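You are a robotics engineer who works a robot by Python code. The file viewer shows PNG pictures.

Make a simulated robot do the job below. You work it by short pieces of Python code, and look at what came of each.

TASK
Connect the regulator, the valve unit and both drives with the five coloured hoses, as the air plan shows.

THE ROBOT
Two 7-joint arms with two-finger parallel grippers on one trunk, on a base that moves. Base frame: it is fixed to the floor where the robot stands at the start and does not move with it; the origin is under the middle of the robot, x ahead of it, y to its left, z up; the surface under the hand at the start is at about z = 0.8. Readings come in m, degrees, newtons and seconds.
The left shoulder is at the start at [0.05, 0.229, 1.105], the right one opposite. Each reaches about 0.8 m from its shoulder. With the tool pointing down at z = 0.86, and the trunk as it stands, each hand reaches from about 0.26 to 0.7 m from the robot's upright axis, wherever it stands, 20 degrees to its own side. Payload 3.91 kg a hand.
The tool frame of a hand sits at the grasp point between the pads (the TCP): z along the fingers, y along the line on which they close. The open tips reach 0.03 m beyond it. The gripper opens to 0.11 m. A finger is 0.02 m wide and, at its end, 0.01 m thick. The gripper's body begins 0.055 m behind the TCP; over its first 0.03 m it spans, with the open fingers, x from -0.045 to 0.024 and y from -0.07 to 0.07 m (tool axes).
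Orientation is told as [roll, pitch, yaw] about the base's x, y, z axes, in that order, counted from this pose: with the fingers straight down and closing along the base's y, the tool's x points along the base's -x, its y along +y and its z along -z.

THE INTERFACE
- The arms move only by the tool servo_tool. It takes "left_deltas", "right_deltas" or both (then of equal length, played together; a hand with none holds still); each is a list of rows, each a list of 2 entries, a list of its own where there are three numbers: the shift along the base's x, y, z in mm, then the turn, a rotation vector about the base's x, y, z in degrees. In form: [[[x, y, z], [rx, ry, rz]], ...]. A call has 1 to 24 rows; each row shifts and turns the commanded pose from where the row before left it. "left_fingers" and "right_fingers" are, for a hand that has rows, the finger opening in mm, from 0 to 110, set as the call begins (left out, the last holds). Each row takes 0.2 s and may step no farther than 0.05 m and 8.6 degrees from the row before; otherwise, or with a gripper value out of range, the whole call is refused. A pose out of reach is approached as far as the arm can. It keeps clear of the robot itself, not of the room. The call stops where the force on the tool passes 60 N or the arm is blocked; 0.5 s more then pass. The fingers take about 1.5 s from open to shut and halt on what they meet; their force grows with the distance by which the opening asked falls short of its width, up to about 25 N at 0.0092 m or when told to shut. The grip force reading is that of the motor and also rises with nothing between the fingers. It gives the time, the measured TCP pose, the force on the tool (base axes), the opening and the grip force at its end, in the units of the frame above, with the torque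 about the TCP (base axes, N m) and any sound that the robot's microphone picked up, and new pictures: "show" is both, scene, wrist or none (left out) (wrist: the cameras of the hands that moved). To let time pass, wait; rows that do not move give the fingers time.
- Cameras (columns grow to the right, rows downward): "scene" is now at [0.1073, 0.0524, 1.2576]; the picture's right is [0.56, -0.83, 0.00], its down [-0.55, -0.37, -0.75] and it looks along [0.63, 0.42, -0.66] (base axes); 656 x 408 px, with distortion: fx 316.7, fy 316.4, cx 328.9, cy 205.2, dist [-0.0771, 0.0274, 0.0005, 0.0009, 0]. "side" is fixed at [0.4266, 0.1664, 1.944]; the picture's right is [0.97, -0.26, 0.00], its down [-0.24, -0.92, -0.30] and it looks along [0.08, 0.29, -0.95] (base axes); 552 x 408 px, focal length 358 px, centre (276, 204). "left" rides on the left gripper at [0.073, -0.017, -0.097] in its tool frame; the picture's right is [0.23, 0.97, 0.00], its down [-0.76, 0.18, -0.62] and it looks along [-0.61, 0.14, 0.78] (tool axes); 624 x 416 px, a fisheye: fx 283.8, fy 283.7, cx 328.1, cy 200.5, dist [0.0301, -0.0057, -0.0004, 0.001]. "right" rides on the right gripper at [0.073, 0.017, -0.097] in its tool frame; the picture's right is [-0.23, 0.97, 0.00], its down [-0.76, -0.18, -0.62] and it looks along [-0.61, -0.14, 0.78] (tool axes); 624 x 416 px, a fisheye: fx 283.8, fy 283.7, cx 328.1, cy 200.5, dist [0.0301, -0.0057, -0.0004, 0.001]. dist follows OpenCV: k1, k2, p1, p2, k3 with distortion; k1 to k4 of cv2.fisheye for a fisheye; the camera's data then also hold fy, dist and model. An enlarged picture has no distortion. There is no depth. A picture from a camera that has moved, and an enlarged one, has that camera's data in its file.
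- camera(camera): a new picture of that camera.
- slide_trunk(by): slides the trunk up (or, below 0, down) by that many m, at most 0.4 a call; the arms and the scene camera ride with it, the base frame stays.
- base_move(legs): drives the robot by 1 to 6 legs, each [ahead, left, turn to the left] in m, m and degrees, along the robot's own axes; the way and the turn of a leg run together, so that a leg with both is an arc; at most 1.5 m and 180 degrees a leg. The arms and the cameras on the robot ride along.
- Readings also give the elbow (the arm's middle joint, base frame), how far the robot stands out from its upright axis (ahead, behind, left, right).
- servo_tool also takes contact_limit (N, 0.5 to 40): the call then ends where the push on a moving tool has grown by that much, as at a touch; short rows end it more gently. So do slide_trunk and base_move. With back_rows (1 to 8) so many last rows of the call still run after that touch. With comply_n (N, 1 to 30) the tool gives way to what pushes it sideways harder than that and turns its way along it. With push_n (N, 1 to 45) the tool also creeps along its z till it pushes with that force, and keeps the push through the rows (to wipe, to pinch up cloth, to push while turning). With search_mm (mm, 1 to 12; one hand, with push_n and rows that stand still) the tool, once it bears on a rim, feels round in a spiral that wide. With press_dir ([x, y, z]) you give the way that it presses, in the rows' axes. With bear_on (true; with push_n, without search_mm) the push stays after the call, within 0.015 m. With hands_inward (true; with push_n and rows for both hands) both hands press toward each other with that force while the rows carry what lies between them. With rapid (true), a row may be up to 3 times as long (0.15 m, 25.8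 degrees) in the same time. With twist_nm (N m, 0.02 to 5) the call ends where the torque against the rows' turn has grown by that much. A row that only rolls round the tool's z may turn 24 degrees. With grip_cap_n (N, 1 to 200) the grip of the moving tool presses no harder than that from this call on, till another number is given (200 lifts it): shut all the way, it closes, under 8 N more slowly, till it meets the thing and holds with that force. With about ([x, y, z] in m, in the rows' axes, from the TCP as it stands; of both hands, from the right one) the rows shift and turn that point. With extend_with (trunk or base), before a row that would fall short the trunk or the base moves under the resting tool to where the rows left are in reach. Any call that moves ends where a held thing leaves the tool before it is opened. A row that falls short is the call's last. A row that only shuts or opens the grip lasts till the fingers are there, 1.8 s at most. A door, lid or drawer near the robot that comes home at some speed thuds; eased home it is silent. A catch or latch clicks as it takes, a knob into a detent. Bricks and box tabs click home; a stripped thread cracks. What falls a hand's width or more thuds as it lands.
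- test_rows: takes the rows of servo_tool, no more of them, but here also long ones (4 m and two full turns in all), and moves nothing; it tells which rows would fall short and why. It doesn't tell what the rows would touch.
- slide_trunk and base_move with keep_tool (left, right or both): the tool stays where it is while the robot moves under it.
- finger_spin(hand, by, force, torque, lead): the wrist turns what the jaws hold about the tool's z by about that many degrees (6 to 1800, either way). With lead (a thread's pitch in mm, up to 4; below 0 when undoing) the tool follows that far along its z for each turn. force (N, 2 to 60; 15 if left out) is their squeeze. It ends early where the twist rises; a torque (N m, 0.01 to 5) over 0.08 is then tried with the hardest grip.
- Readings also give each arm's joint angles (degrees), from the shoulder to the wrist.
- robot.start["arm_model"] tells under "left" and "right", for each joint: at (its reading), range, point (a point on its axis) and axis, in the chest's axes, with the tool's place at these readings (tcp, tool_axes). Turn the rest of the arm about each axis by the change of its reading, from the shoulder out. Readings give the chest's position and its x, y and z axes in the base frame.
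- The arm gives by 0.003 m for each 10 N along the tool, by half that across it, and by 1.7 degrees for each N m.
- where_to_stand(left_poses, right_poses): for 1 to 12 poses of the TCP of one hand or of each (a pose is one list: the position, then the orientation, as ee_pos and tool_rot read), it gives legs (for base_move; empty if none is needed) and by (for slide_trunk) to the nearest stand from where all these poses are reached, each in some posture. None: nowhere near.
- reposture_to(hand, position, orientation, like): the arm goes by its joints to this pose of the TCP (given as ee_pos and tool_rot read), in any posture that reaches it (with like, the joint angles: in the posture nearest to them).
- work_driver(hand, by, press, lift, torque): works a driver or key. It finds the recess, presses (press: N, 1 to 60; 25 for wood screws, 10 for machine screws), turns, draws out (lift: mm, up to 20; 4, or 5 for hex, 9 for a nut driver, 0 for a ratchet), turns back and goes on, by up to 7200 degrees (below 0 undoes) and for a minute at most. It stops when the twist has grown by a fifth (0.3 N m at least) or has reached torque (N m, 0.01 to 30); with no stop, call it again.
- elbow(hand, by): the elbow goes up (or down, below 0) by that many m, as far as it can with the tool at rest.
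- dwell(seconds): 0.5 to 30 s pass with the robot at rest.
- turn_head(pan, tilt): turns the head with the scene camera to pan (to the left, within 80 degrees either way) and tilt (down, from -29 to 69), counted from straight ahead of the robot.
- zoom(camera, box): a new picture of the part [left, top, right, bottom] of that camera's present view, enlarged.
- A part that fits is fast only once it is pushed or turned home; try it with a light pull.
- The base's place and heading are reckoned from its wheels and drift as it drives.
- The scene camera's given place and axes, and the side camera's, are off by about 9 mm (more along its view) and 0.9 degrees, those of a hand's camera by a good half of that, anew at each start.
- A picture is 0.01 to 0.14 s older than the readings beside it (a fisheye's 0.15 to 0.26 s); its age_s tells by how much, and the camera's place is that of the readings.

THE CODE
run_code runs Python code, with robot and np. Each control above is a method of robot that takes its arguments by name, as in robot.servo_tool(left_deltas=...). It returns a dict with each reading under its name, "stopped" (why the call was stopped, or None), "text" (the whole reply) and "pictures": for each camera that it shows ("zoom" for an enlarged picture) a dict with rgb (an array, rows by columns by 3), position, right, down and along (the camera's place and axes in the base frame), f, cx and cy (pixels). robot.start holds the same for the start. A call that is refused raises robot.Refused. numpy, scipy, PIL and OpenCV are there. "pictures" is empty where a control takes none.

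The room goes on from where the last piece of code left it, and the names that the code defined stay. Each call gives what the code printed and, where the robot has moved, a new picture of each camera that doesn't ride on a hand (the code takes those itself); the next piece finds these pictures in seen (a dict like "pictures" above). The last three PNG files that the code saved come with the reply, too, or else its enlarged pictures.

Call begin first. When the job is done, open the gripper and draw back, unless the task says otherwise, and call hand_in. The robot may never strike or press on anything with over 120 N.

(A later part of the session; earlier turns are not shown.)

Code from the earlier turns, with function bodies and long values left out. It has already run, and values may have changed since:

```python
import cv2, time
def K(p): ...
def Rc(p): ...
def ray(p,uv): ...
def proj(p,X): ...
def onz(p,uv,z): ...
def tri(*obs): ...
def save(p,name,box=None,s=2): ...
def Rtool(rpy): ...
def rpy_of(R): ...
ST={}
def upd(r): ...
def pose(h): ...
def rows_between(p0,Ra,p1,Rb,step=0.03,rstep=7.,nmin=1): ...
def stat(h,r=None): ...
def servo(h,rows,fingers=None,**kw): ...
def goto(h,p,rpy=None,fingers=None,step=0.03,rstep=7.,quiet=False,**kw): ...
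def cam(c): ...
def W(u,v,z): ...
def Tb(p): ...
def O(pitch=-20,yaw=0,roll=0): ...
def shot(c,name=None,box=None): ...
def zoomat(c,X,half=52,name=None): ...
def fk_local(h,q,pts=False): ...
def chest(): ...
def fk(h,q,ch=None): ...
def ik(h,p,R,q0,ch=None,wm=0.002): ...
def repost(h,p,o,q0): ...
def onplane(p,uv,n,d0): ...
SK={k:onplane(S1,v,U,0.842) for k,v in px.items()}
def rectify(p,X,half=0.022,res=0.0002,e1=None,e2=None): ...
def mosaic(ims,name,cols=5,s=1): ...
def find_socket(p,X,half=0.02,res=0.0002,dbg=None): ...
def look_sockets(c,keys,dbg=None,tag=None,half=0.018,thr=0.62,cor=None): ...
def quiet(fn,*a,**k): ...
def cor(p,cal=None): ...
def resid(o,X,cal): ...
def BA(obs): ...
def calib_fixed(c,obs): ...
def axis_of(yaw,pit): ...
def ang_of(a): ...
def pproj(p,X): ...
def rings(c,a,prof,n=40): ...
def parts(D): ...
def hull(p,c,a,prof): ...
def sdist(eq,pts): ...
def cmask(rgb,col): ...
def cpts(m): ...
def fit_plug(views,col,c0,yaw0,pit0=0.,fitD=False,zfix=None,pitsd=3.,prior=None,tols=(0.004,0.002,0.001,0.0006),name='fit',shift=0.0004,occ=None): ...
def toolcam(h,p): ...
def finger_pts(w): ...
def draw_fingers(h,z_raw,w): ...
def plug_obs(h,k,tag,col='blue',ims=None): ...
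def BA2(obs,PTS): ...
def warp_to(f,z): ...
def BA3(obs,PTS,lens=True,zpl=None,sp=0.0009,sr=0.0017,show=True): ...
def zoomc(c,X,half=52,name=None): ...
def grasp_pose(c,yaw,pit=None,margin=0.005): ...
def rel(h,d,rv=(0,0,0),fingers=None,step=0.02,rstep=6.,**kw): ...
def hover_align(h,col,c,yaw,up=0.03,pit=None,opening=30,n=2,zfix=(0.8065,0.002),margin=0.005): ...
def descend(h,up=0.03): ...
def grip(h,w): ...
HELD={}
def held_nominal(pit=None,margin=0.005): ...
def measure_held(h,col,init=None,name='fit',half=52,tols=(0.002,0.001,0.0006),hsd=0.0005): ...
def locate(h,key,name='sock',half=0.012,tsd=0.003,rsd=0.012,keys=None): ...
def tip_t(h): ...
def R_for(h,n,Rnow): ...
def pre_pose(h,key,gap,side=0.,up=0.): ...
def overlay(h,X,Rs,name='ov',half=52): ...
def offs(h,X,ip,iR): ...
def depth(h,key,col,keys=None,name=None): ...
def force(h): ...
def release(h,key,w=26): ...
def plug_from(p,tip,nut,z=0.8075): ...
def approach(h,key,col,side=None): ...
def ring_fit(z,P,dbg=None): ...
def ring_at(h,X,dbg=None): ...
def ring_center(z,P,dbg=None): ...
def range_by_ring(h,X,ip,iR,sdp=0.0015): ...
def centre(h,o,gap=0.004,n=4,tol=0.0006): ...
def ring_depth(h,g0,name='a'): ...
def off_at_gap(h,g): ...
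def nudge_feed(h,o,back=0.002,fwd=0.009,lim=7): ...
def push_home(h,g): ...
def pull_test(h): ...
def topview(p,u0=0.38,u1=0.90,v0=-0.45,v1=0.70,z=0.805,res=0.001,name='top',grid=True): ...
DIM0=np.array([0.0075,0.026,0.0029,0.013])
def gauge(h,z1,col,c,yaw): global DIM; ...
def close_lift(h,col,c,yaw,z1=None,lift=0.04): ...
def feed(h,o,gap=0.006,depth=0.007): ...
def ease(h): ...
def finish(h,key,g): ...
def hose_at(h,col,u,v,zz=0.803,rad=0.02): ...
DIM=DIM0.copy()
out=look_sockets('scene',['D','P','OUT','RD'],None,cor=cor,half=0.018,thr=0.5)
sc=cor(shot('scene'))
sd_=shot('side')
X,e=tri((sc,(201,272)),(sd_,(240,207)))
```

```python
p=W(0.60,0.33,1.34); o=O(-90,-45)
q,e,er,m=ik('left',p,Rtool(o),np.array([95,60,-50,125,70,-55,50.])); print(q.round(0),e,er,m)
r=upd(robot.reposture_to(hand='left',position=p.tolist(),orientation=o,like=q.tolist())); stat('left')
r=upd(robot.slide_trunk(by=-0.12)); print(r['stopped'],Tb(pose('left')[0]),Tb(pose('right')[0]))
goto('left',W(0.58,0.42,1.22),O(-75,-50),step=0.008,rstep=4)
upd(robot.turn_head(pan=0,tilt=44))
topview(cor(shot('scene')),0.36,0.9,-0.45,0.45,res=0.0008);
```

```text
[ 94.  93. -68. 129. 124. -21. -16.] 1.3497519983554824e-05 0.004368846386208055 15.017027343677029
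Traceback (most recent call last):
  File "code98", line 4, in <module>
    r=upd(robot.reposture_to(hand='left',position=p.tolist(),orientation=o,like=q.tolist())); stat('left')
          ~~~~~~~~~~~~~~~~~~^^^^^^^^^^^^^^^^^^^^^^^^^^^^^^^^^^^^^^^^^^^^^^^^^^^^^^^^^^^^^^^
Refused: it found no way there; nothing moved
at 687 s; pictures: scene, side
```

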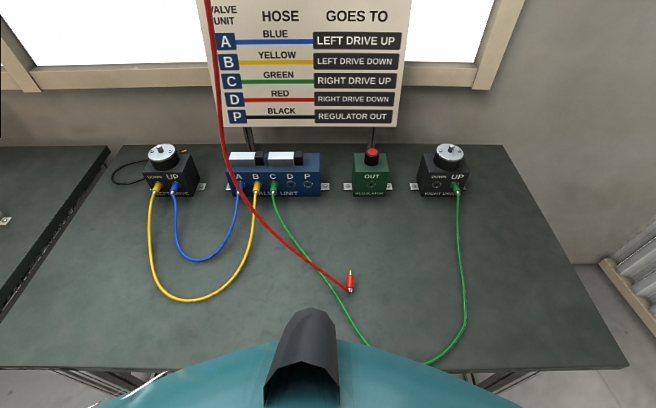

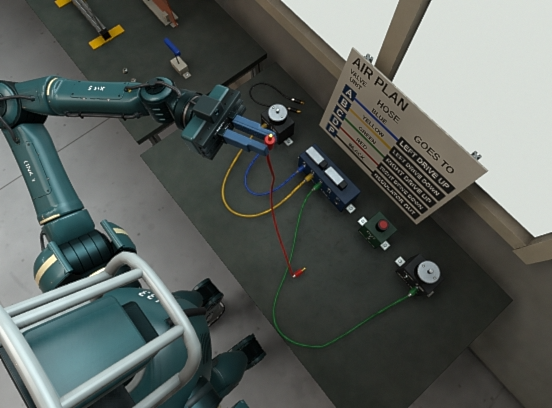

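```python
q0=np.array(ST['left_joint angles'])
def desc(h,q):
    p,R,P=fk(h,q); a=Tb(R@HELD[h][1]); return 'tcp %s z %s plug %s elbow %s'%(Tb(p).round(3),Tb(R[:,2]).round(2),a.round(2),Tb(P[3]).round(2))
print(desc('left',q0))
for q in ([150.4,62.8,-125.6,116.4,39.7,-25,84.5],[135,65,-105,120,45,-35,70],[125,60,-90,122,50,-45,60],[120,65,-85,125,60,-50,55],[115,60,-75,120,65,-50,45]):
    print(q,desc('left',np.array(q,float)))
```

```text
tcp [0.599 0.2   1.438] z [ 0.34 -0.92  0.18] plug [ 0.05 -0.1   0.99] elbow [0.32 0.58 1.36]
[150.4, 62.8, -125.6, 116.4, 39.7, -25, 84.5] tcp [0.709 0.3   1.415] z [ 0.92 -0.39  0.05] plug [0.26 0.01 0.97] elbow [0.32 0.58 1.36]
[135, 65, -105, 120, 45, -35, 70] tcp [0.693 0.281 1.412] z [ 0.92 -0.39  0.04] plug [ 0.24 -0.08  0.97] elbow [0.34 0.59 1.33]
[125, 60, -90, 122, 50, -45, 60] tcp [0.676 0.236 1.411] z [ 0.91 -0.42 -0.02] plug [ 0.24 -0.21  0.95] elbow [0.38 0.57 1.32]
[120, 65, -85, 125, 60, -50, 55] tcp [0.665 0.261 1.373] z [ 0.9  -0.4  -0.16] plug [ 0.39 -0.19  0.9 ] elbow [0.36 0.59 1.3 ]
[115, 60, -75, 120, 65, -50, 45] tcp [0.666 0.235 1.409] z [ 0.87 -0.48 -0.13] plug [ 0.32 -0.26  0.91] elbow [0.39 0.57 1.3 ]
at 687 s; pictures: none, as the robot has not moved
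```

```python
done=False
for q in ([135,65,-105,120,45,-35,70],[150.4,62.8,-125.6,116.4,39.7,-25,84.5],[125,60,-90,122,50,-45,60]):
    p,R,_=fk('left',np.array(q,float))
    try:
        r=upd(robot.reposture_to(hand='left',position=p.tolist(),orientation=rpy_of(R).tolist(),like=[float(a) for a in q])); stat('left'); done=True; break
    except robot.Refused as e: print(q,e)
if done and ST['left_joint angles'][5]<0:
    goto('left',W(0.66,0.36,1.38),O(-85,-25),step=0.008,rstep=4)
    r=upd(robot.slide_trunk(by=-0.12)); print(r['stopped'],Tb(pose('left')[0]),Tb(pose('right')[0]))
    goto('left',W(0.61,0.43,1.21),O(-70,-35),step=0.008,rstep=4)
    upd(robot.turn_head(pan=0,tilt=44))
topview(cor(shot('scene')),0.36,0.9,-0.45,0.45,res=0.0008);
```

```text
left p [0.5098 0.5478 1.4133] rot [-176.9, -87.9, 178.6] F [0.2, 0.0, 0.0] T [-0.04, 0.02, 0.0] w 0.0138 g 25.0 q [141.6, 63.9, -112.6, 120.0, 43.8, -33.0, 73.6] stop None
>> left joints allow a turn about the tool's z of: [210.0, -130.0]
left p [0.4468 0.6052 1.3776] rot [-1.5, -85.0, 1.8] F [0.2, 1.2, 0.0] T [-0.02, 0.0, -0.01] w 0.0138 g 24.9 q [149.5, 80.9, -117.8, 122.3, 76.1, -32.6, 35.9] stop None
None [0.6599 0.3601 1.2587] [ 0.5466 -0.3824  1.0239]
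>> left joints allow a turn about the tool's z of: [160.0, -180.0]
left p [0.3715 0.6475 1.2088] rot [0.0, -69.9, -10.0] F [1.0, -0.3, -0.4] T [0.0, 0.01, 0.03] w 0.0138 g 25.0 q [148.6, 94.4, -110.8, 116.0, 113.1, -55.7, -7.2] stop None
at 698 s; pictures: scene, side, top.png
```

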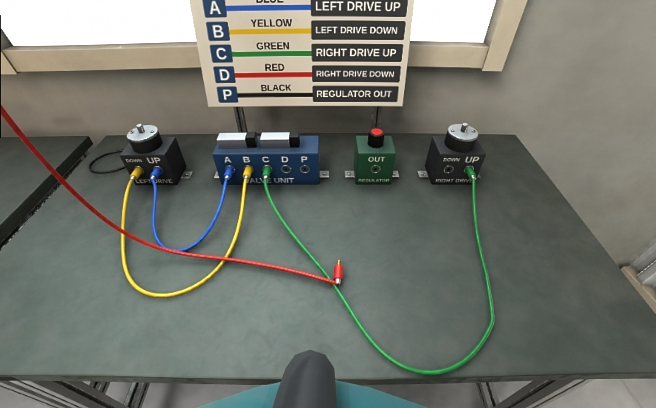

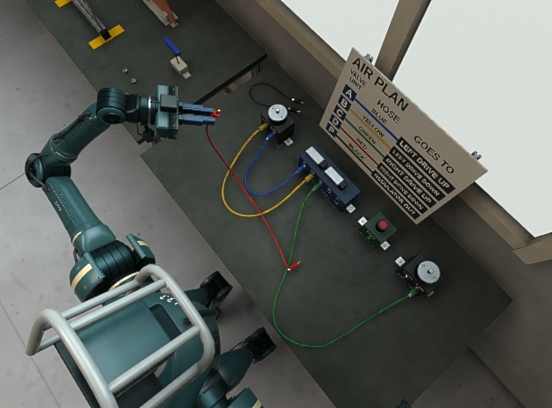

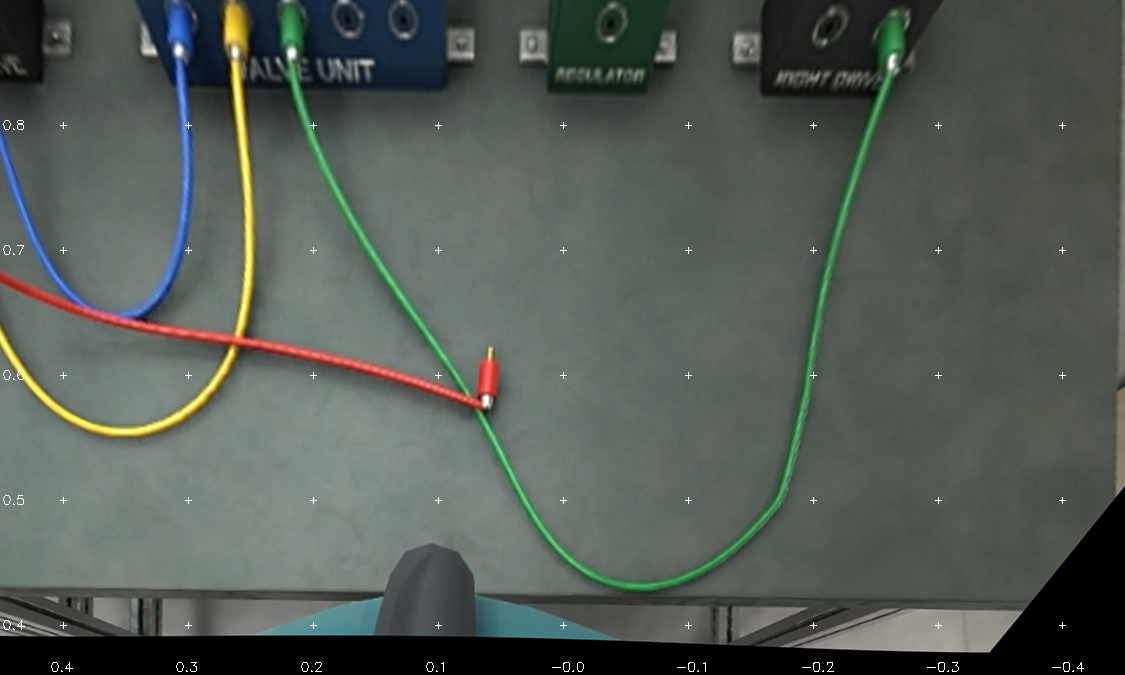

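```python
goto('left',W(0.59,0.39,1.15),O(-62,-25),step=0.006,rstep=4)
im=topview(cor(shot('scene')),0.46,0.76,-0.25,0.25,z=0.8075,res=0.0004);
```

```text
>> left joints allow a turn about the tool's z of: [190.0, -150.0]
left p [0.3682 0.6024 1.1506] rot [-0.1, -61.9, 0.2] F [-0.1, 0.8, -0.7] T [0.01, 0.0, 0.02] w 0.0138 g 25.5 q [143.6, 95.6, -109.0, 132.4, 92.1, -58.9, 19.4] stop None
at 702 s; pictures: scene, side, top.png
```

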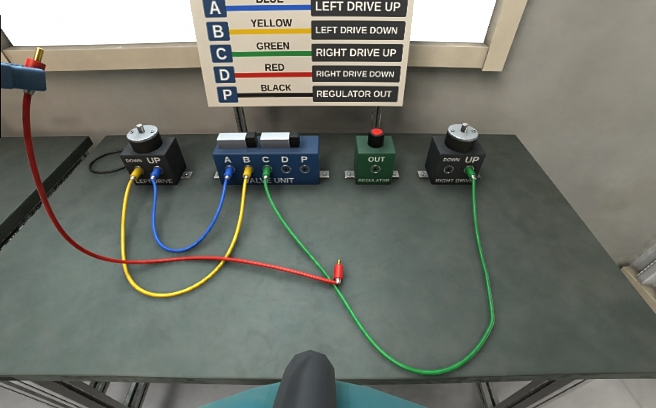

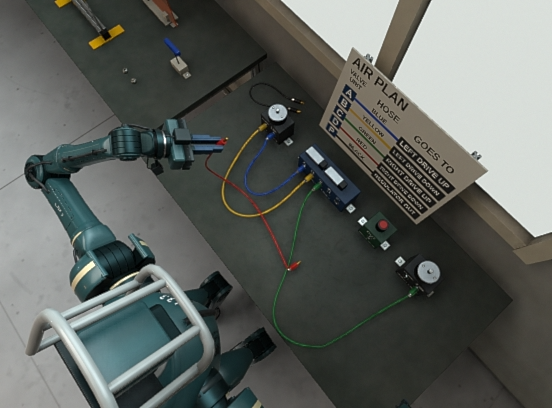

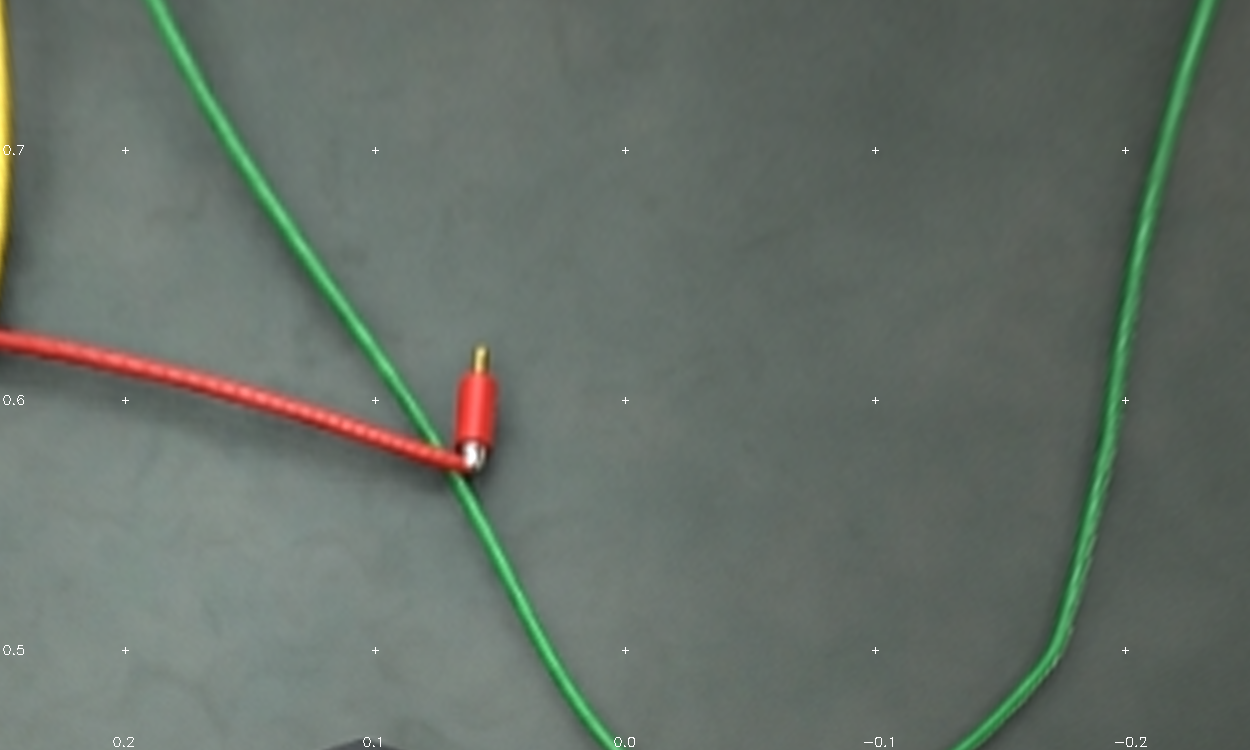

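```python
goto('left',W(0.60,0.28,1.17),O(-62,-35),step=0.006,rstep=4)
im=topview(cor(shot('scene')),0.46,0.76,-0.25,0.25,z=0.8075,res=0.0004);
```

```text
>> left joints allow a turn about the tool's z of: [200.0, -140.0]
left p [0.4264 0.506  1.17  ] rot [0.0, -61.6, -10.1] F [-0.1, -0.5, -0.2] T [0.0, 0.02, -0.02] w 0.0138 g 25.3 q [143.2, 75.8, -111.2, 132.4, 92.0, -48.0, 31.3] stop None
at 706 s; pictures: scene, side, top.png
```

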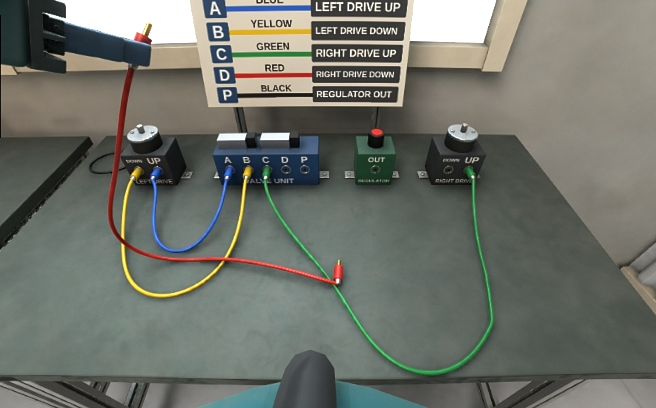

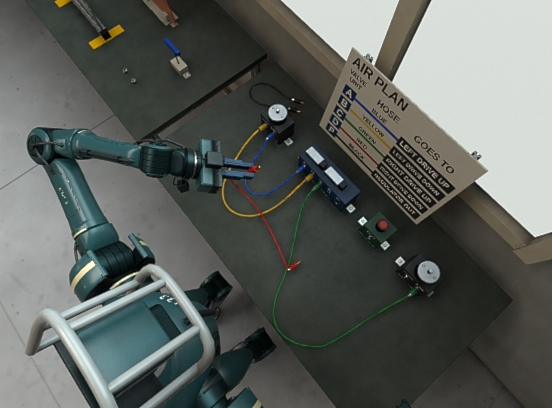

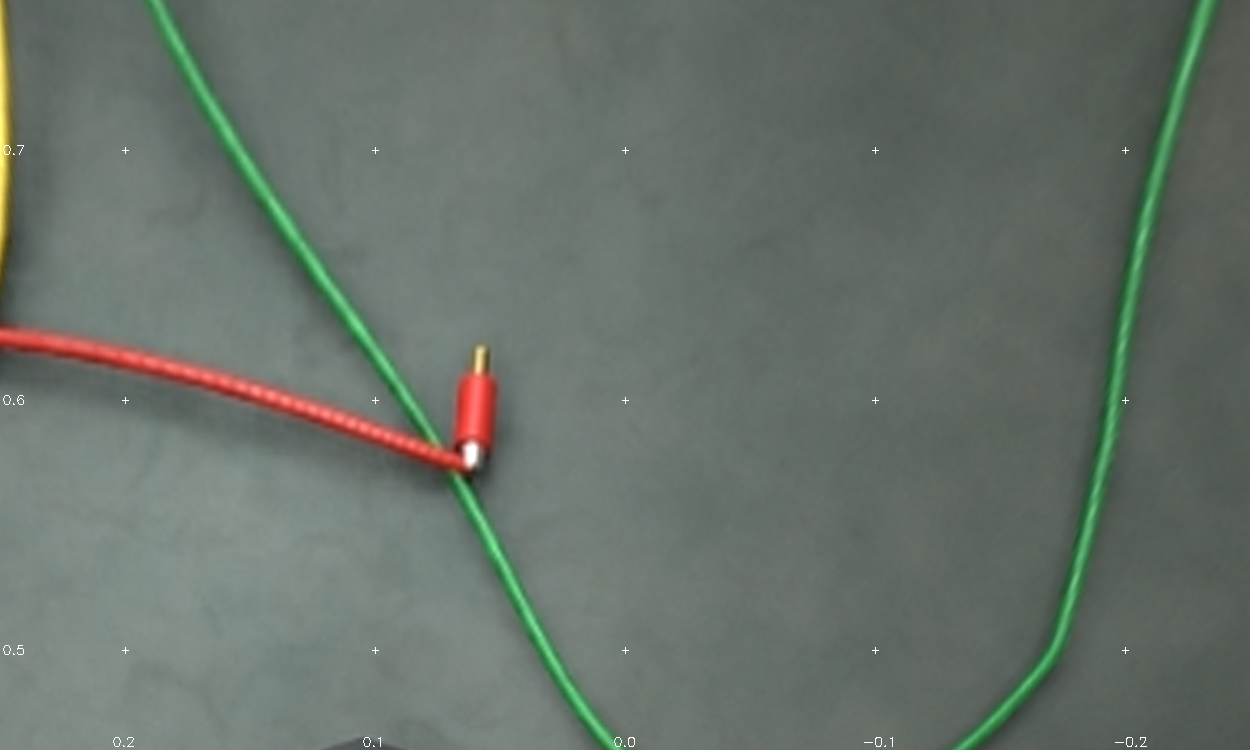

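```python
goto('left',W(0.60,0.17,1.30),O(-75,-40),step=0.006,rstep=4)
im=topview(cor(shot('scene')),0.46,0.76,-0.25,0.25,z=0.8075,res=0.0004);
```

```text
>> left joints allow a turn about the tool's z of: [220.0, -120.0]
>> left joints allow a turn about the tool's z of: [220.0, -120.0]
left p [0.4723 0.4076 1.3003] rot [0.1, -75.4, -14.7] F [0.4, 0.2, -0.5] T [0.03, 0.01, -0.03] w 0.0138 g 24.6 q [148.0, 53.9, -102.9, 121.8, 87.7, -39.7, 49.9] stop None
at 713 s; pictures: scene, side, top.png
```

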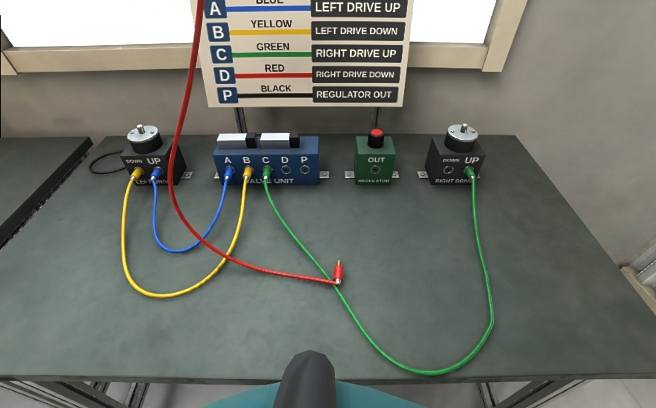

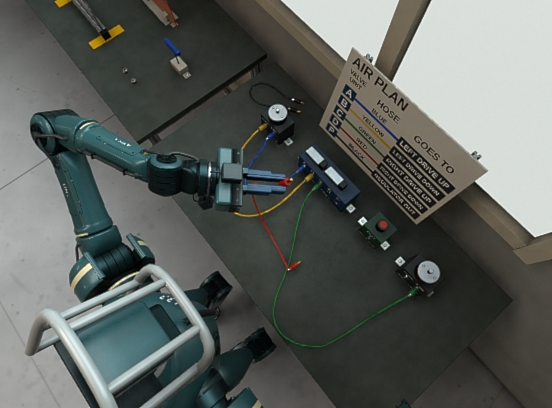

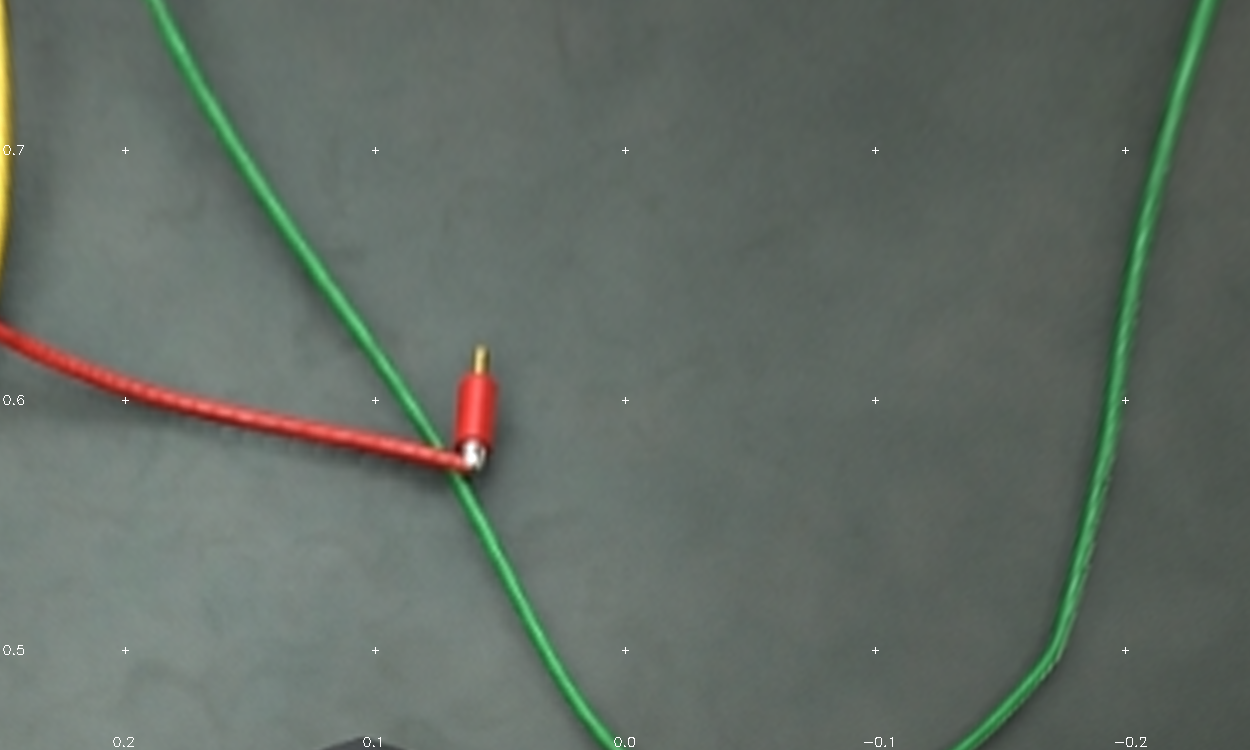

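```python
import inspect
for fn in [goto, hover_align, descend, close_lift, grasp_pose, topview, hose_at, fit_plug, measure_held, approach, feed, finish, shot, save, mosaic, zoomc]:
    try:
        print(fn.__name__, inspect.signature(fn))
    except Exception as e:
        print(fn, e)
stat()
p=shot('scene')
topview(cor(p),0.40,1.05,-0.45,0.70,0.807,0.001)
```

```text
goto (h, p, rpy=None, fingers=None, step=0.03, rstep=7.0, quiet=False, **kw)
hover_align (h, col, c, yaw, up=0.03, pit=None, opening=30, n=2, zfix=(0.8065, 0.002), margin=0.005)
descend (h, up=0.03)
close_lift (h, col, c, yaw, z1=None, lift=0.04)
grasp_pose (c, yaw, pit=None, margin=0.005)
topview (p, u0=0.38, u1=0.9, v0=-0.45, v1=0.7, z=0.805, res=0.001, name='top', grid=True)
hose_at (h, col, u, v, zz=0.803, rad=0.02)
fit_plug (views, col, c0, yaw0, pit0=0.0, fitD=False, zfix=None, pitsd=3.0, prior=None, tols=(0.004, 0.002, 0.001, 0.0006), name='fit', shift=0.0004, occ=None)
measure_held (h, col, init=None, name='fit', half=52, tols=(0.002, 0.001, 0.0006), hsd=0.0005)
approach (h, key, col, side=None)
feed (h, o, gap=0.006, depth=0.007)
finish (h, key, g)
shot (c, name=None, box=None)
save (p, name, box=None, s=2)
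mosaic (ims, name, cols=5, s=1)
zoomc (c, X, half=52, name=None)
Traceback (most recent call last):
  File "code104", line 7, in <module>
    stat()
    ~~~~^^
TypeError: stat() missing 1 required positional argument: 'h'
at 713 s; pictures: none, as the robot has not moved
```

```python
stat('left');stat('right')
p=shot('scene','scene')
topview(cor(p),0.40,1.05,-0.45,0.70,0.807,0.001)
shot('side','side')
```

```text
left p [0.4723 0.4076 1.3003] rot [0.1, -75.4, -14.7] F [0.4, 0.2, -0.5] T [0.03, 0.01, -0.03] w 0.0138 g 24.6 q [148.0, 53.9, -102.9, 121.8, 87.7, -39.7, 49.9] stop None
right p [ 0.6578 -0.1152  1.0218] rot [-0.2, -17.0, 24.6] F [0.6, 0.0, -0.4] T [-0.02, 0.03, 0.0] w 0.0255 g 0.2 q [58.7, 98.0, -43.3, 113.2, 94.9, -86.5, 17.4] stop None
at 713 s; pictures: top.png
```

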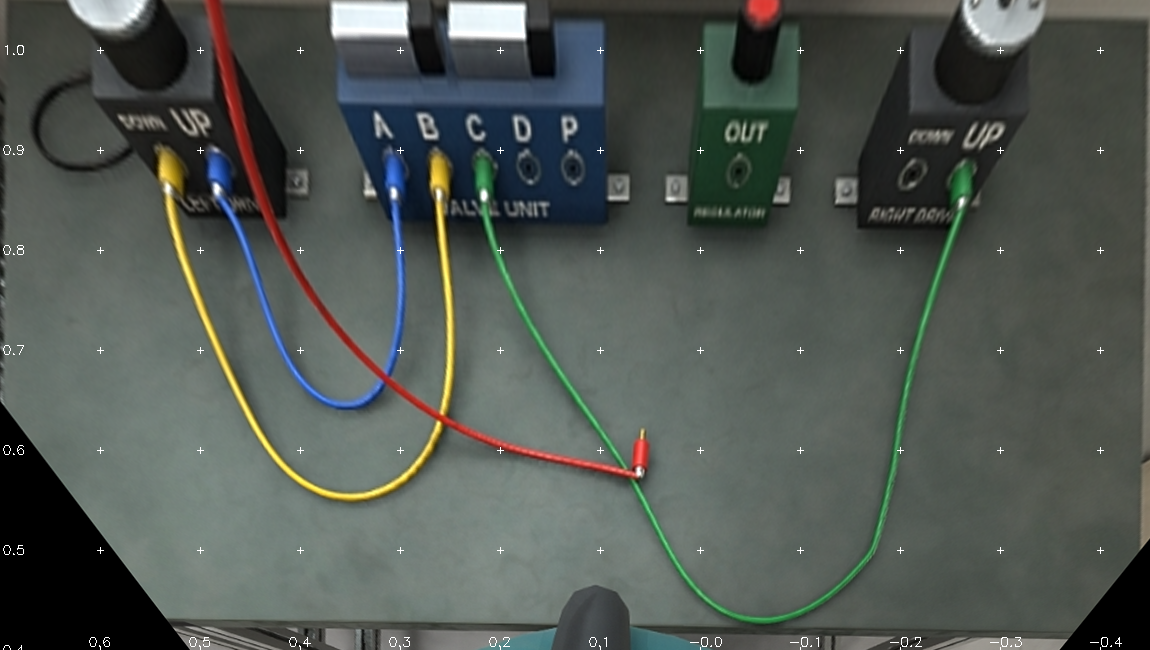

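```python
DIM_L=DIM.copy(); print(DIM_L,DIM0)
DIM=DIM0.copy()
cb=W(0.61,0.058,0.8075); yb=-3
p,o=grasp_pose(cb,yb)
print(Tb(p),o)
goto('right',W(0.56,-0.10,0.98),O(-17,0),fingers=26)
goto('right',p+[0,0,.08],o,fingers=26,contact_limit=6)
shot('right','r')
shot('scene','scene')
```

```text
[0.0076 0.0262 0.0029 0.0131] [0.0075 0.026  0.0029 0.013 ]
[0.5867 0.0592 0.8326] [0, -17.0, 22.0]
>> right joints allow a turn about the tool's z of: [100.0, -240.0]
right p [0.5492 0.1458 0.9797] rot [0.1, -17.0, 24.6] F [0.0, 0.5, 0.4] T [0.01, 0.01, -0.01] w 0.0255 g 0.2 q [77.3, 51.7, -63.2, 132.1, 78.3, -103.6, 74.3] stop None
>> right joints allow a turn about the tool's z of: [90.0, -270.0]
right p [0.5058 0.3023 0.9111] rot [-0.2, -17.0, 22.4] F [-0.2, 0.6, 0.0] T [0.0, -0.03, 0.02] w 0.0255 g 0.1 q [77.7, 20.4, -79.2, 114.3, 64.8, -101.2, 90.7] stop None
at 723 s; pictures: scene, side
```

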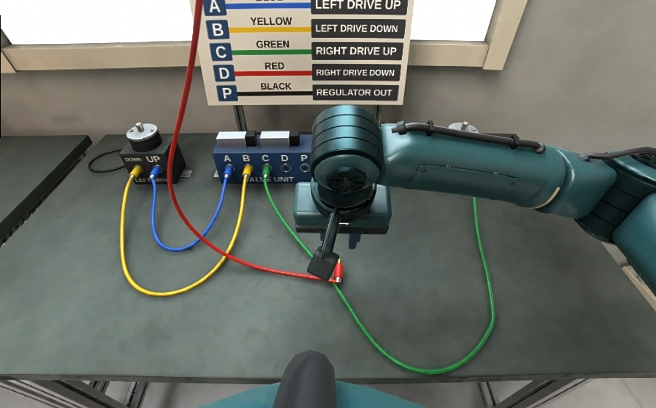

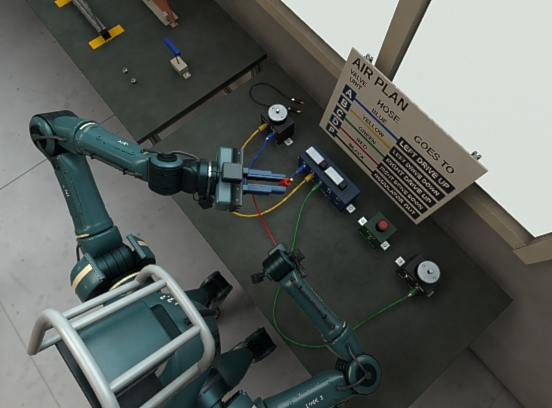

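```python
print([ (j['range']) for j in robot.start['arm_model']['right']['joints']] if 'joints' in robot.start['arm_model']['right'] else robot.start['arm_model']['right'].keys())
cb,yb=hover_align('right','red',cb,yb,zfix=(0.8095,0.001),opening=24,n=3)
shot('right','r')
```

```text
dict_keys(['at', 'range', 'point', 'axis', 'slides', 'tcp', 'tool_axes'])
>> right joints allow a turn about the tool's z of: [100.0, -270.0]
plug face [0.6041 0.0592 0.8097] yaw,pitch -4.9 -0.6 D [ 7.5 26.   2.9 13. ] shifts [0. 0.] n [(260, 50)]
corr [-6.0303  2.0425 -0.2848] [ 0.0057 -0.0999 -1.7862]
plug face [0.6053 0.0609 0.8098] yaw,pitch -4.6 -0.7 D [ 7.5 26.   2.9 13. ] shifts [0. 0.] n [(240, 48)]
corr [ 0.3323  0.514  -0.3518] [-0.0204 -0.1888 -0.1521]
right p [0.5002 0.301  0.8643] rot [0.0, -16.9, 20.5] F [-0.2, 0.2, -0.5] T [0.01, 0.02, 0.0] w 0.024 g 0.0 q [72.3, 20.4, -84.1, 113.7, 57.7, -97.5, 93.5] stop None
at 725 s; pictures: scene, side, fit.png
```

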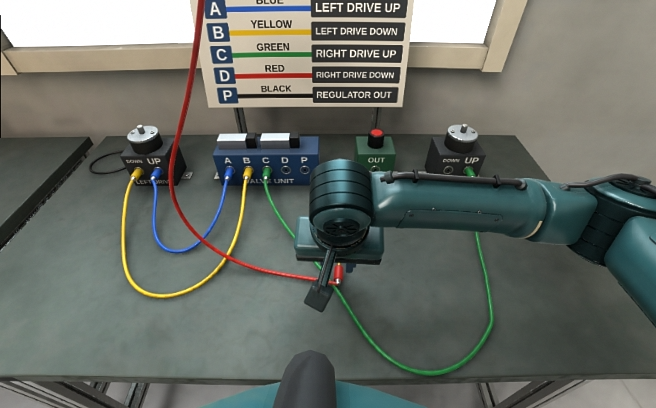

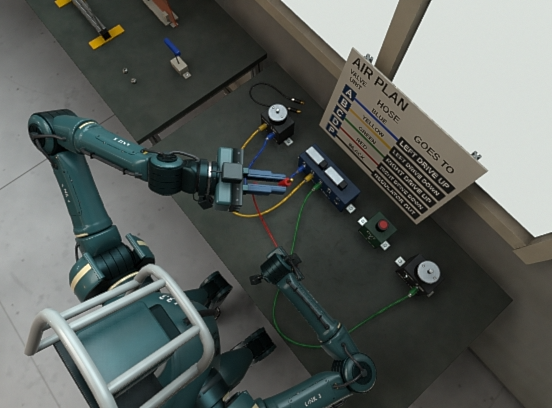

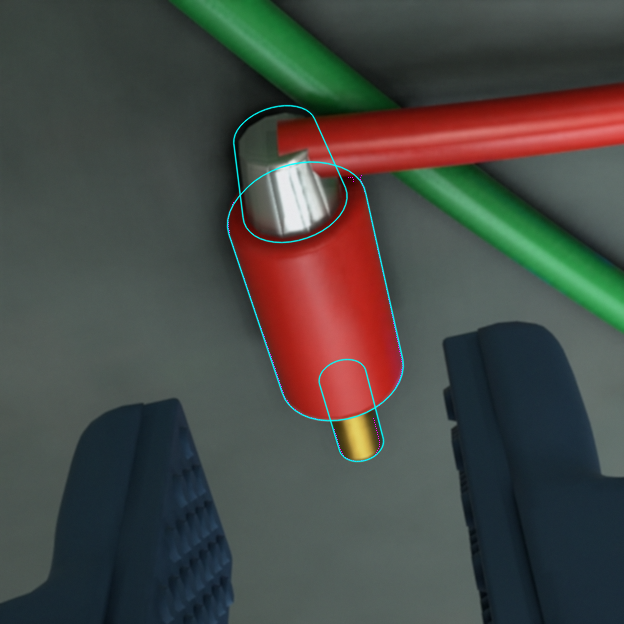

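```python
z=zoomc('right',cb,80); u,v,_=Tb(cb); res=0.0002
im=topview(z,u-0.06,u+0.04,v-0.05,v+0.05,z=0.8055,res=res,name=None,grid=False).copy()
p,o=grasp_pose(cb,yb); R=Rtool(o)
for sgn in(1,-1):
    P=[Tb(p+R@np.array([x,sgn*y,0.03])) for x,y in[(-0.01,0.012),(0.01,0.012),(0.01,0.022),(-0.01,0.022)]]
    cv2.polylines(im,[np.array([[(v+0.05-q[1])/res,(u+0.04-q[0])/res] for q in P]).astype(np.int32)],True,(255,255,0),1)
mosaic([im],'tv')
print(robot.start['arm_model']['right']['range'])
```

```text
[[-66.0, 170.0], [-23.0, 147.0], [-147.0, 147.0], [2.0, 144.0], [-164.0, 164.0], [-115.0, 115.0], [-172.0, 172.0]]
at 725 s; pictures: tv.png
```

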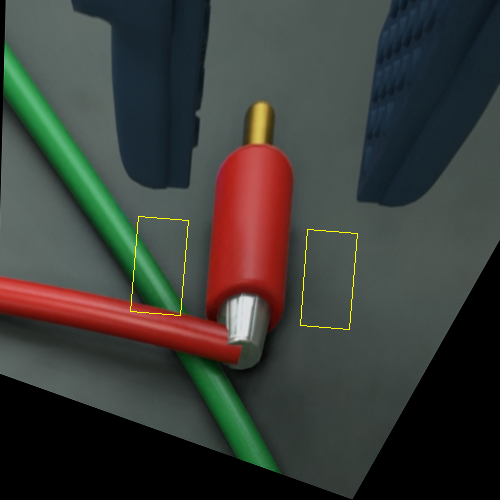

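```python
a=axis_of(np.radians(yb),0)
quiet(rel,'right',a*0.018,step=0.006)
descend('right')
z0=zoomc('right',cb,62)
r=quiet(rel,'right',-a*0.018,step=0.002,contact_limit=4); stat('right')
z1=zoomc('right',cb,62)
c2,a2,_=fit_plug([z1],'red',cb,yb,0,shift=1e-5,zfix=(0.8095,0.001),pitsd=2.,tols=(0.006,0.003,0.0015,0.0007),name='fit')
p,o=grasp_pose(c2,ang_of(a2)[0]); print('err',Tb(p-z1['ip'])*1000)
mosaic([z0['rgb'],z1['rgb']],'z01')
```

```text
touch 0.8359 [0.4, -0.6, 1.4]
right p [0.5161 0.3082 0.836 ] rot [0.0, -16.9, 20.5] F [0.5, 0.0, 0.6] T [0.02, 0.01, 0.01] w 0.024 g 0.1 q [69.9, 20.5, -85.7, 109.0, 54.4, -93.5, 90.2] stop None
right p [0.5008 0.301  0.8359] rot [0.0, -17.0, 20.4] F [1.5, 0.2, 0.0] T [0.01, -0.03, -0.03] w 0.024 g 0.2 q [69.3, 20.6, -85.9, 112.4, 53.8, -95.2, 92.9] stop None
plug face [0.5996 0.0629 0.8082] yaw,pitch -6.7 -0.4 D [ 7.5 26.   2.9 13. ] shifts [-0. -0.] n [(276, 39)]
err [-5.4162  4.6317 -2.7727]
at 732 s; pictures: scene, side, fit.png, z01.png
```

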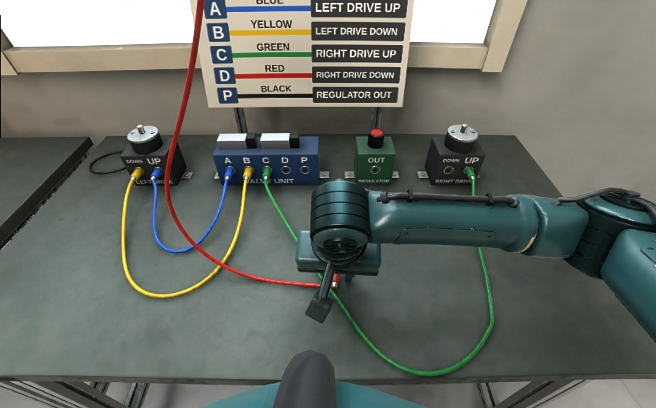

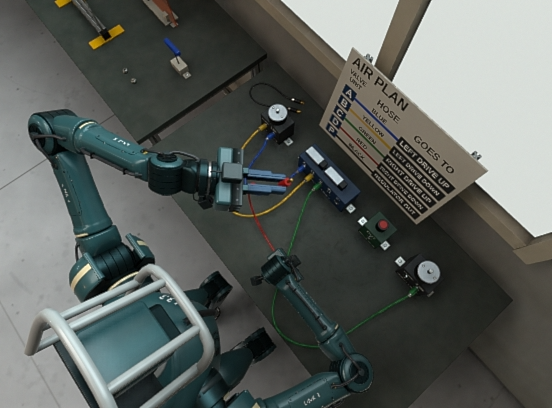

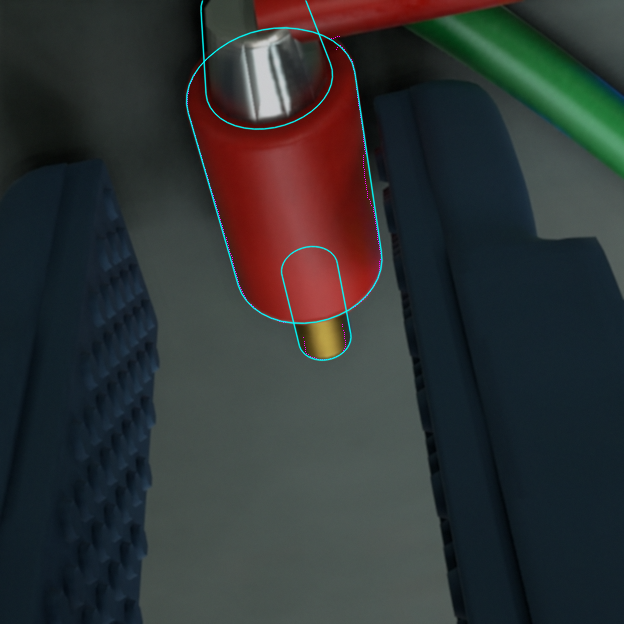

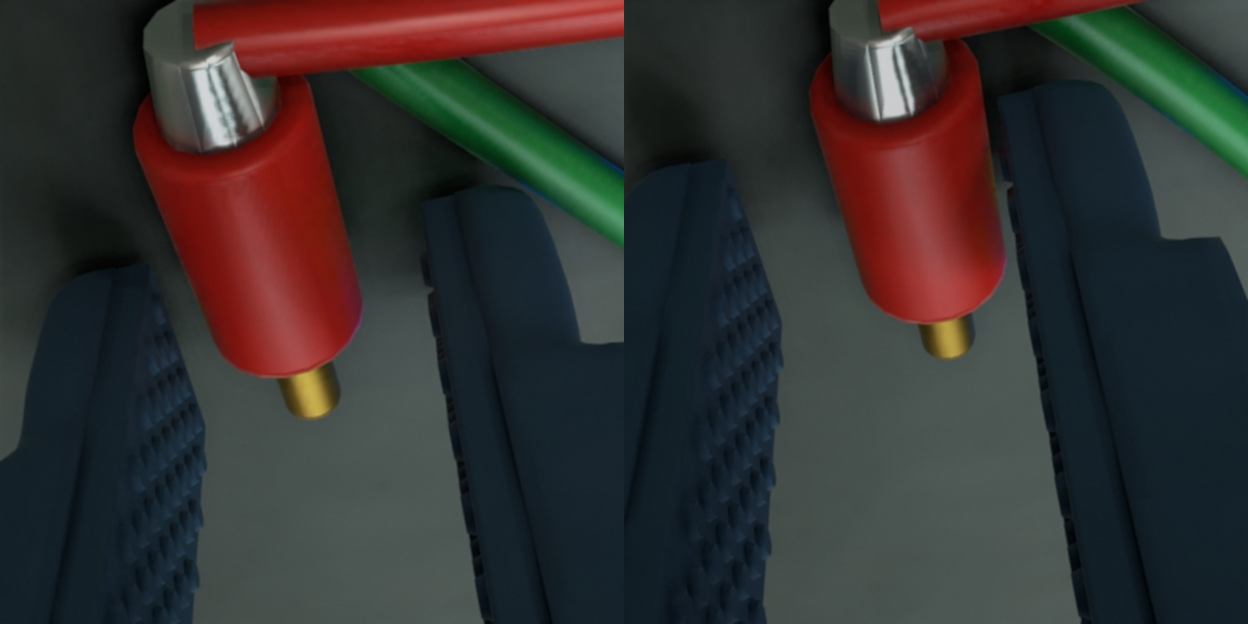

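```python
quiet(rel,'right',W(0,0.003,0)-W(0,0,0))
servo('right',[[[0,0,0],[0,0,0]]],0,grip_cap_n=10); stat('right')
quiet(rel,'right',[0,0,0.012],step=0.004)
D=W(0.03,-0.06,0)
n=6
r=robot.servo_tool(left_deltas=[[list(W(0.0,-0.05,0)*1000/n),[0,0,0]]]*n,right_deltas=[[list(D*1000/n),[0,0,0]]]*n); upd(r)
stat('left');stat('right')
r=quiet(rel,'right',[0,0,-0.016],step=0.001,contact_limit=3); print(r['stopped']); quiet(rel,'right',[0,0,0.001])
servo('right',[[[0,0,0],[0,0,0]]],26,grip_cap_n=200); stat('right')
cb=c2+D
z1=zoomc('right',cb,62)
cb,a2,_=fit_plug([z1],'red',cb,yb,0,shift=1e-5,zfix=(0.8085,0.001),pitsd=2.,tols=(0.006,0.003,0.0015,0.0007),name='fit'); yb=ang_of(a2)[0]
p,o=grasp_pose(cb,yb); print('err',Tb(p-z1['ip'])*1000)
```

```text
>> right joints allow a turn about the tool's z of: [100.0, -280.0]
right p [0.4992 0.3049 0.8369] rot [0.0, -16.9, 20.4] F [-0.2, 0.8, -0.4] T [-0.01, 0.01, 0.03] w 0.0141 g 9.6 q [69.3, 19.9, -85.9, 111.8, 53.8, -95.4, 93.1] stop None
left p [0.4937 0.3612 1.3003] rot [-0.1, -75.3, -15.1] F [0.6, 0.0, 0.4] T [0.02, 0.02, 0.02] w 0.0138 g 24.8 q [148.7, 44.3, -103.9, 120.0, 81.0, -38.4, 61.4] stop None
right p [0.5524 0.2627 0.8485] rot [0.0, -16.9, 20.4] F [0.1, -1.0, -0.1] T [-0.01, 0.0, -0.02] w 0.0141 g 9.0 q [70.2, 30.5, -82.7, 113.4, 56.4, -92.5, 84.3] stop None
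stopped in row 13 (right hand): the force on the tool changed by as much as was asked; the commanded pose now lies on the row's line, as far along as the tool got
>> right joints allow a turn about the tool's z of: [110.0, -270.0]
right p [0.552  0.2629 0.8371] rot [0.0, -16.9, 20.4] F [-0.5, 0.5, -0.4] T [-0.02, -0.01, -0.02] w 0.0261 g 0.2 q [70.1, 30.4, -84.4, 112.7, 55.6, -90.8, 84.6] stop None
plug face [ 0.6306 -0.0008  0.8085] yaw,pitch -3.0 1.5 D [ 7.5 26.   2.9 13. ] shifts [-0. -0.] n [(271, 36)]
err [-6.0864 -5.3087 -4.0092]
at 741 s; pictures: scene, side, fit.png
```

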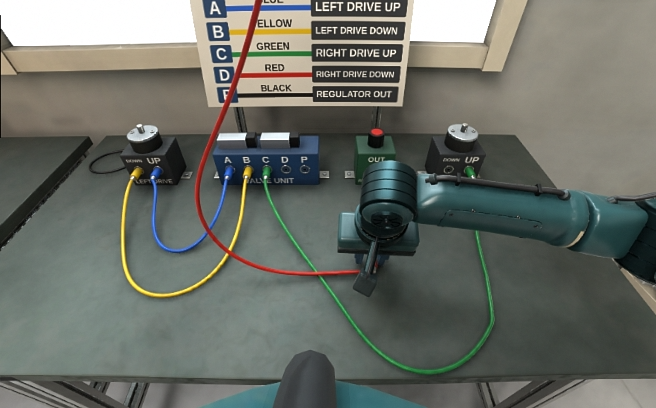

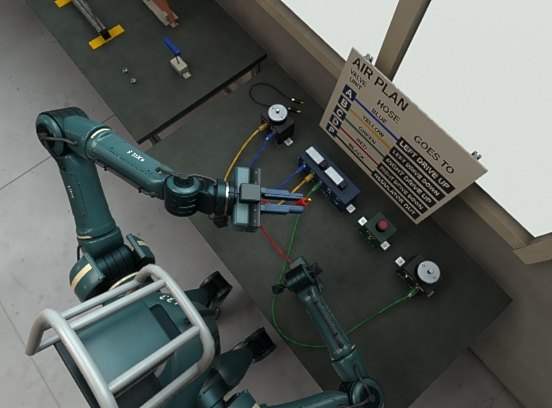

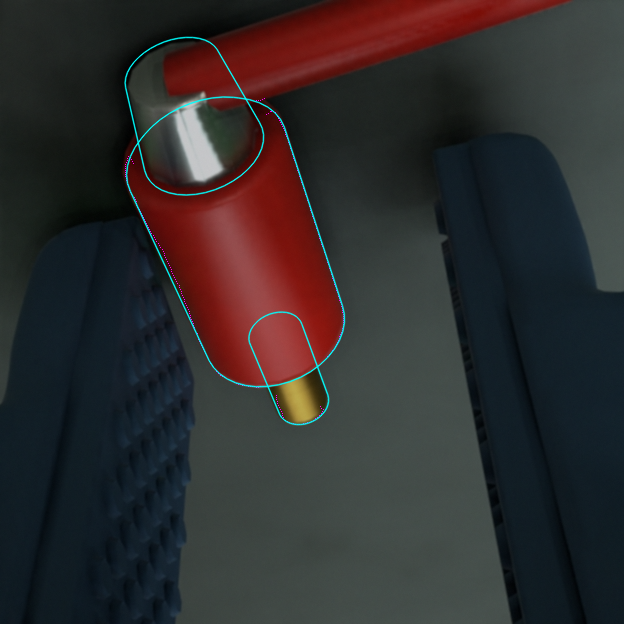

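```python
quiet(rel,'right',W(-0.0065,-0.005,0),step=0.003)
r=quiet(rel,'right',[0,0,-0.005],step=0.001,contact_limit=3); print(r['stopped'],ST['right_ee_pos']); quiet(rel,'right',[0,0,0.001]); stat('right')
z1=zoomc('right',cb,62)
cb,a2,_=fit_plug([z1],'red',cb,yb,0,shift=1e-5,zfix=(0.8085,0.001),pitsd=2.,tols=(0.006,0.003,0.0015,0.0007),name='fit'); yb=ang_of(a2)[0]
p,o=grasp_pose(cb,yb); print('err',Tb(p-z1['ip'])*1000)
```

```text
None [0.5487, 0.2552, 0.8329]
right p [0.5471 0.2559 0.8332] rot [0.0, -16.9, 20.4] F [-0.5, 0.2, 0.0] T [-0.01, 0.01, -0.04] w 0.0261 g 0.2 q [69.4, 31.5, -84.6, 114.4, 54.9, -90.8, 85.3] stop None
plug face [ 0.6297 -0.0021  0.8085] yaw,pitch -3.4 1.0 D [ 7.5 26.   2.9 13. ] shifts [-0.  0.] n [(258, 39)]
err [ 0.5945 -2.2536  0.527 ]
at 743 s; pictures: scene, side, fit.png
```

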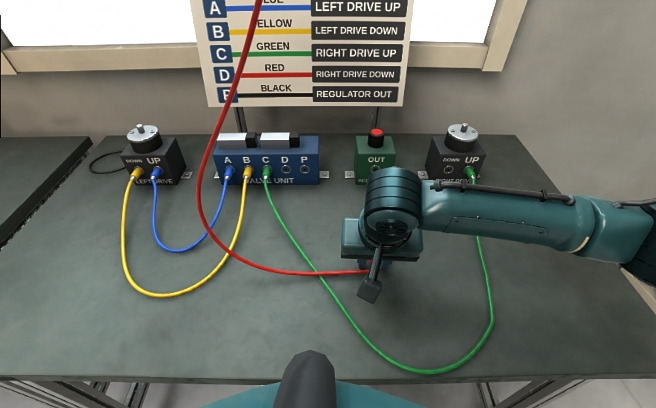

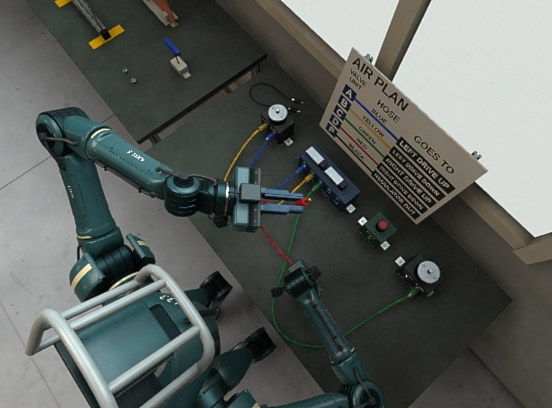

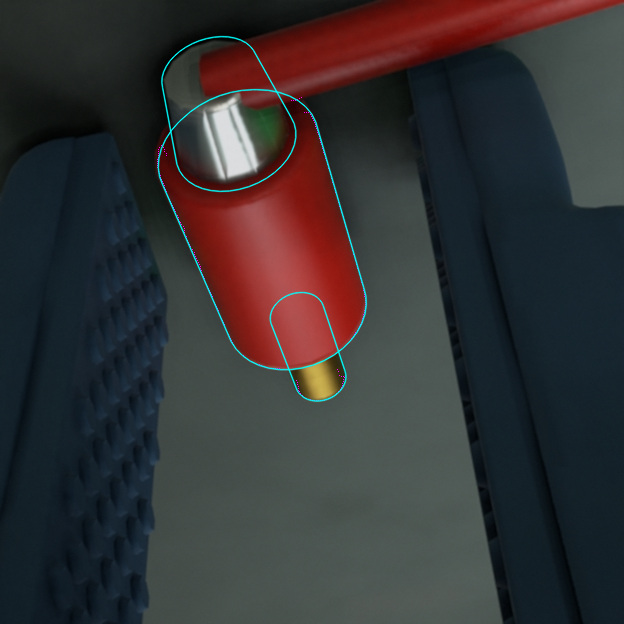

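```python
quiet(rel,'right',W(0,-0.0015,0))
close_lift('right','red',cb,yb,lift=0.035)
DIM_R=DIM.copy(); print(DIM_R, HELD['left'],HELD['right'])
```

```text
plug face [ 0.6296 -0.0046  0.8099] yaw,pitch -3.4 1.2 D [ 7.5 26.   2.9 13. ] shifts [-0.  0.] n [(259, 36)]
scale 0.971 in tool [-13.1351  -0.6104  26.6031] [-0.9625  0.02    0.2706]
w 0.0137
>> right joints allow a turn about the tool's z of: [100.0, -270.0]
right p [0.5492 0.2542 0.8683] rot [0.0, -16.9, 20.4] F [-0.2, -1.1, -0.9] T [0.01, -0.01, 0.02] w 0.0137 g 24.7 q [72.3, 31.8, -81.3, 116.2, 59.2, -94.5, 85.0] stop None
held face [-14.3016   0.6328  26.9889] axis [-0.9657  0.0014  0.2594] tip [-26.4861   0.6506  30.2624] yaw,pitch -4.5 1.9
[0.0073 0.0252 0.0028 0.0126] (array([-0.0161, -0.0005,  0.0307]), array([-0.9592,  0.016 ,  0.282 ])) (array([-0.0143,  0.0006,  0.027 ]), array([-0.9657,  0.0014,  0.2594]))
at 746 s; pictures: scene, side, pre.png, held.png
```

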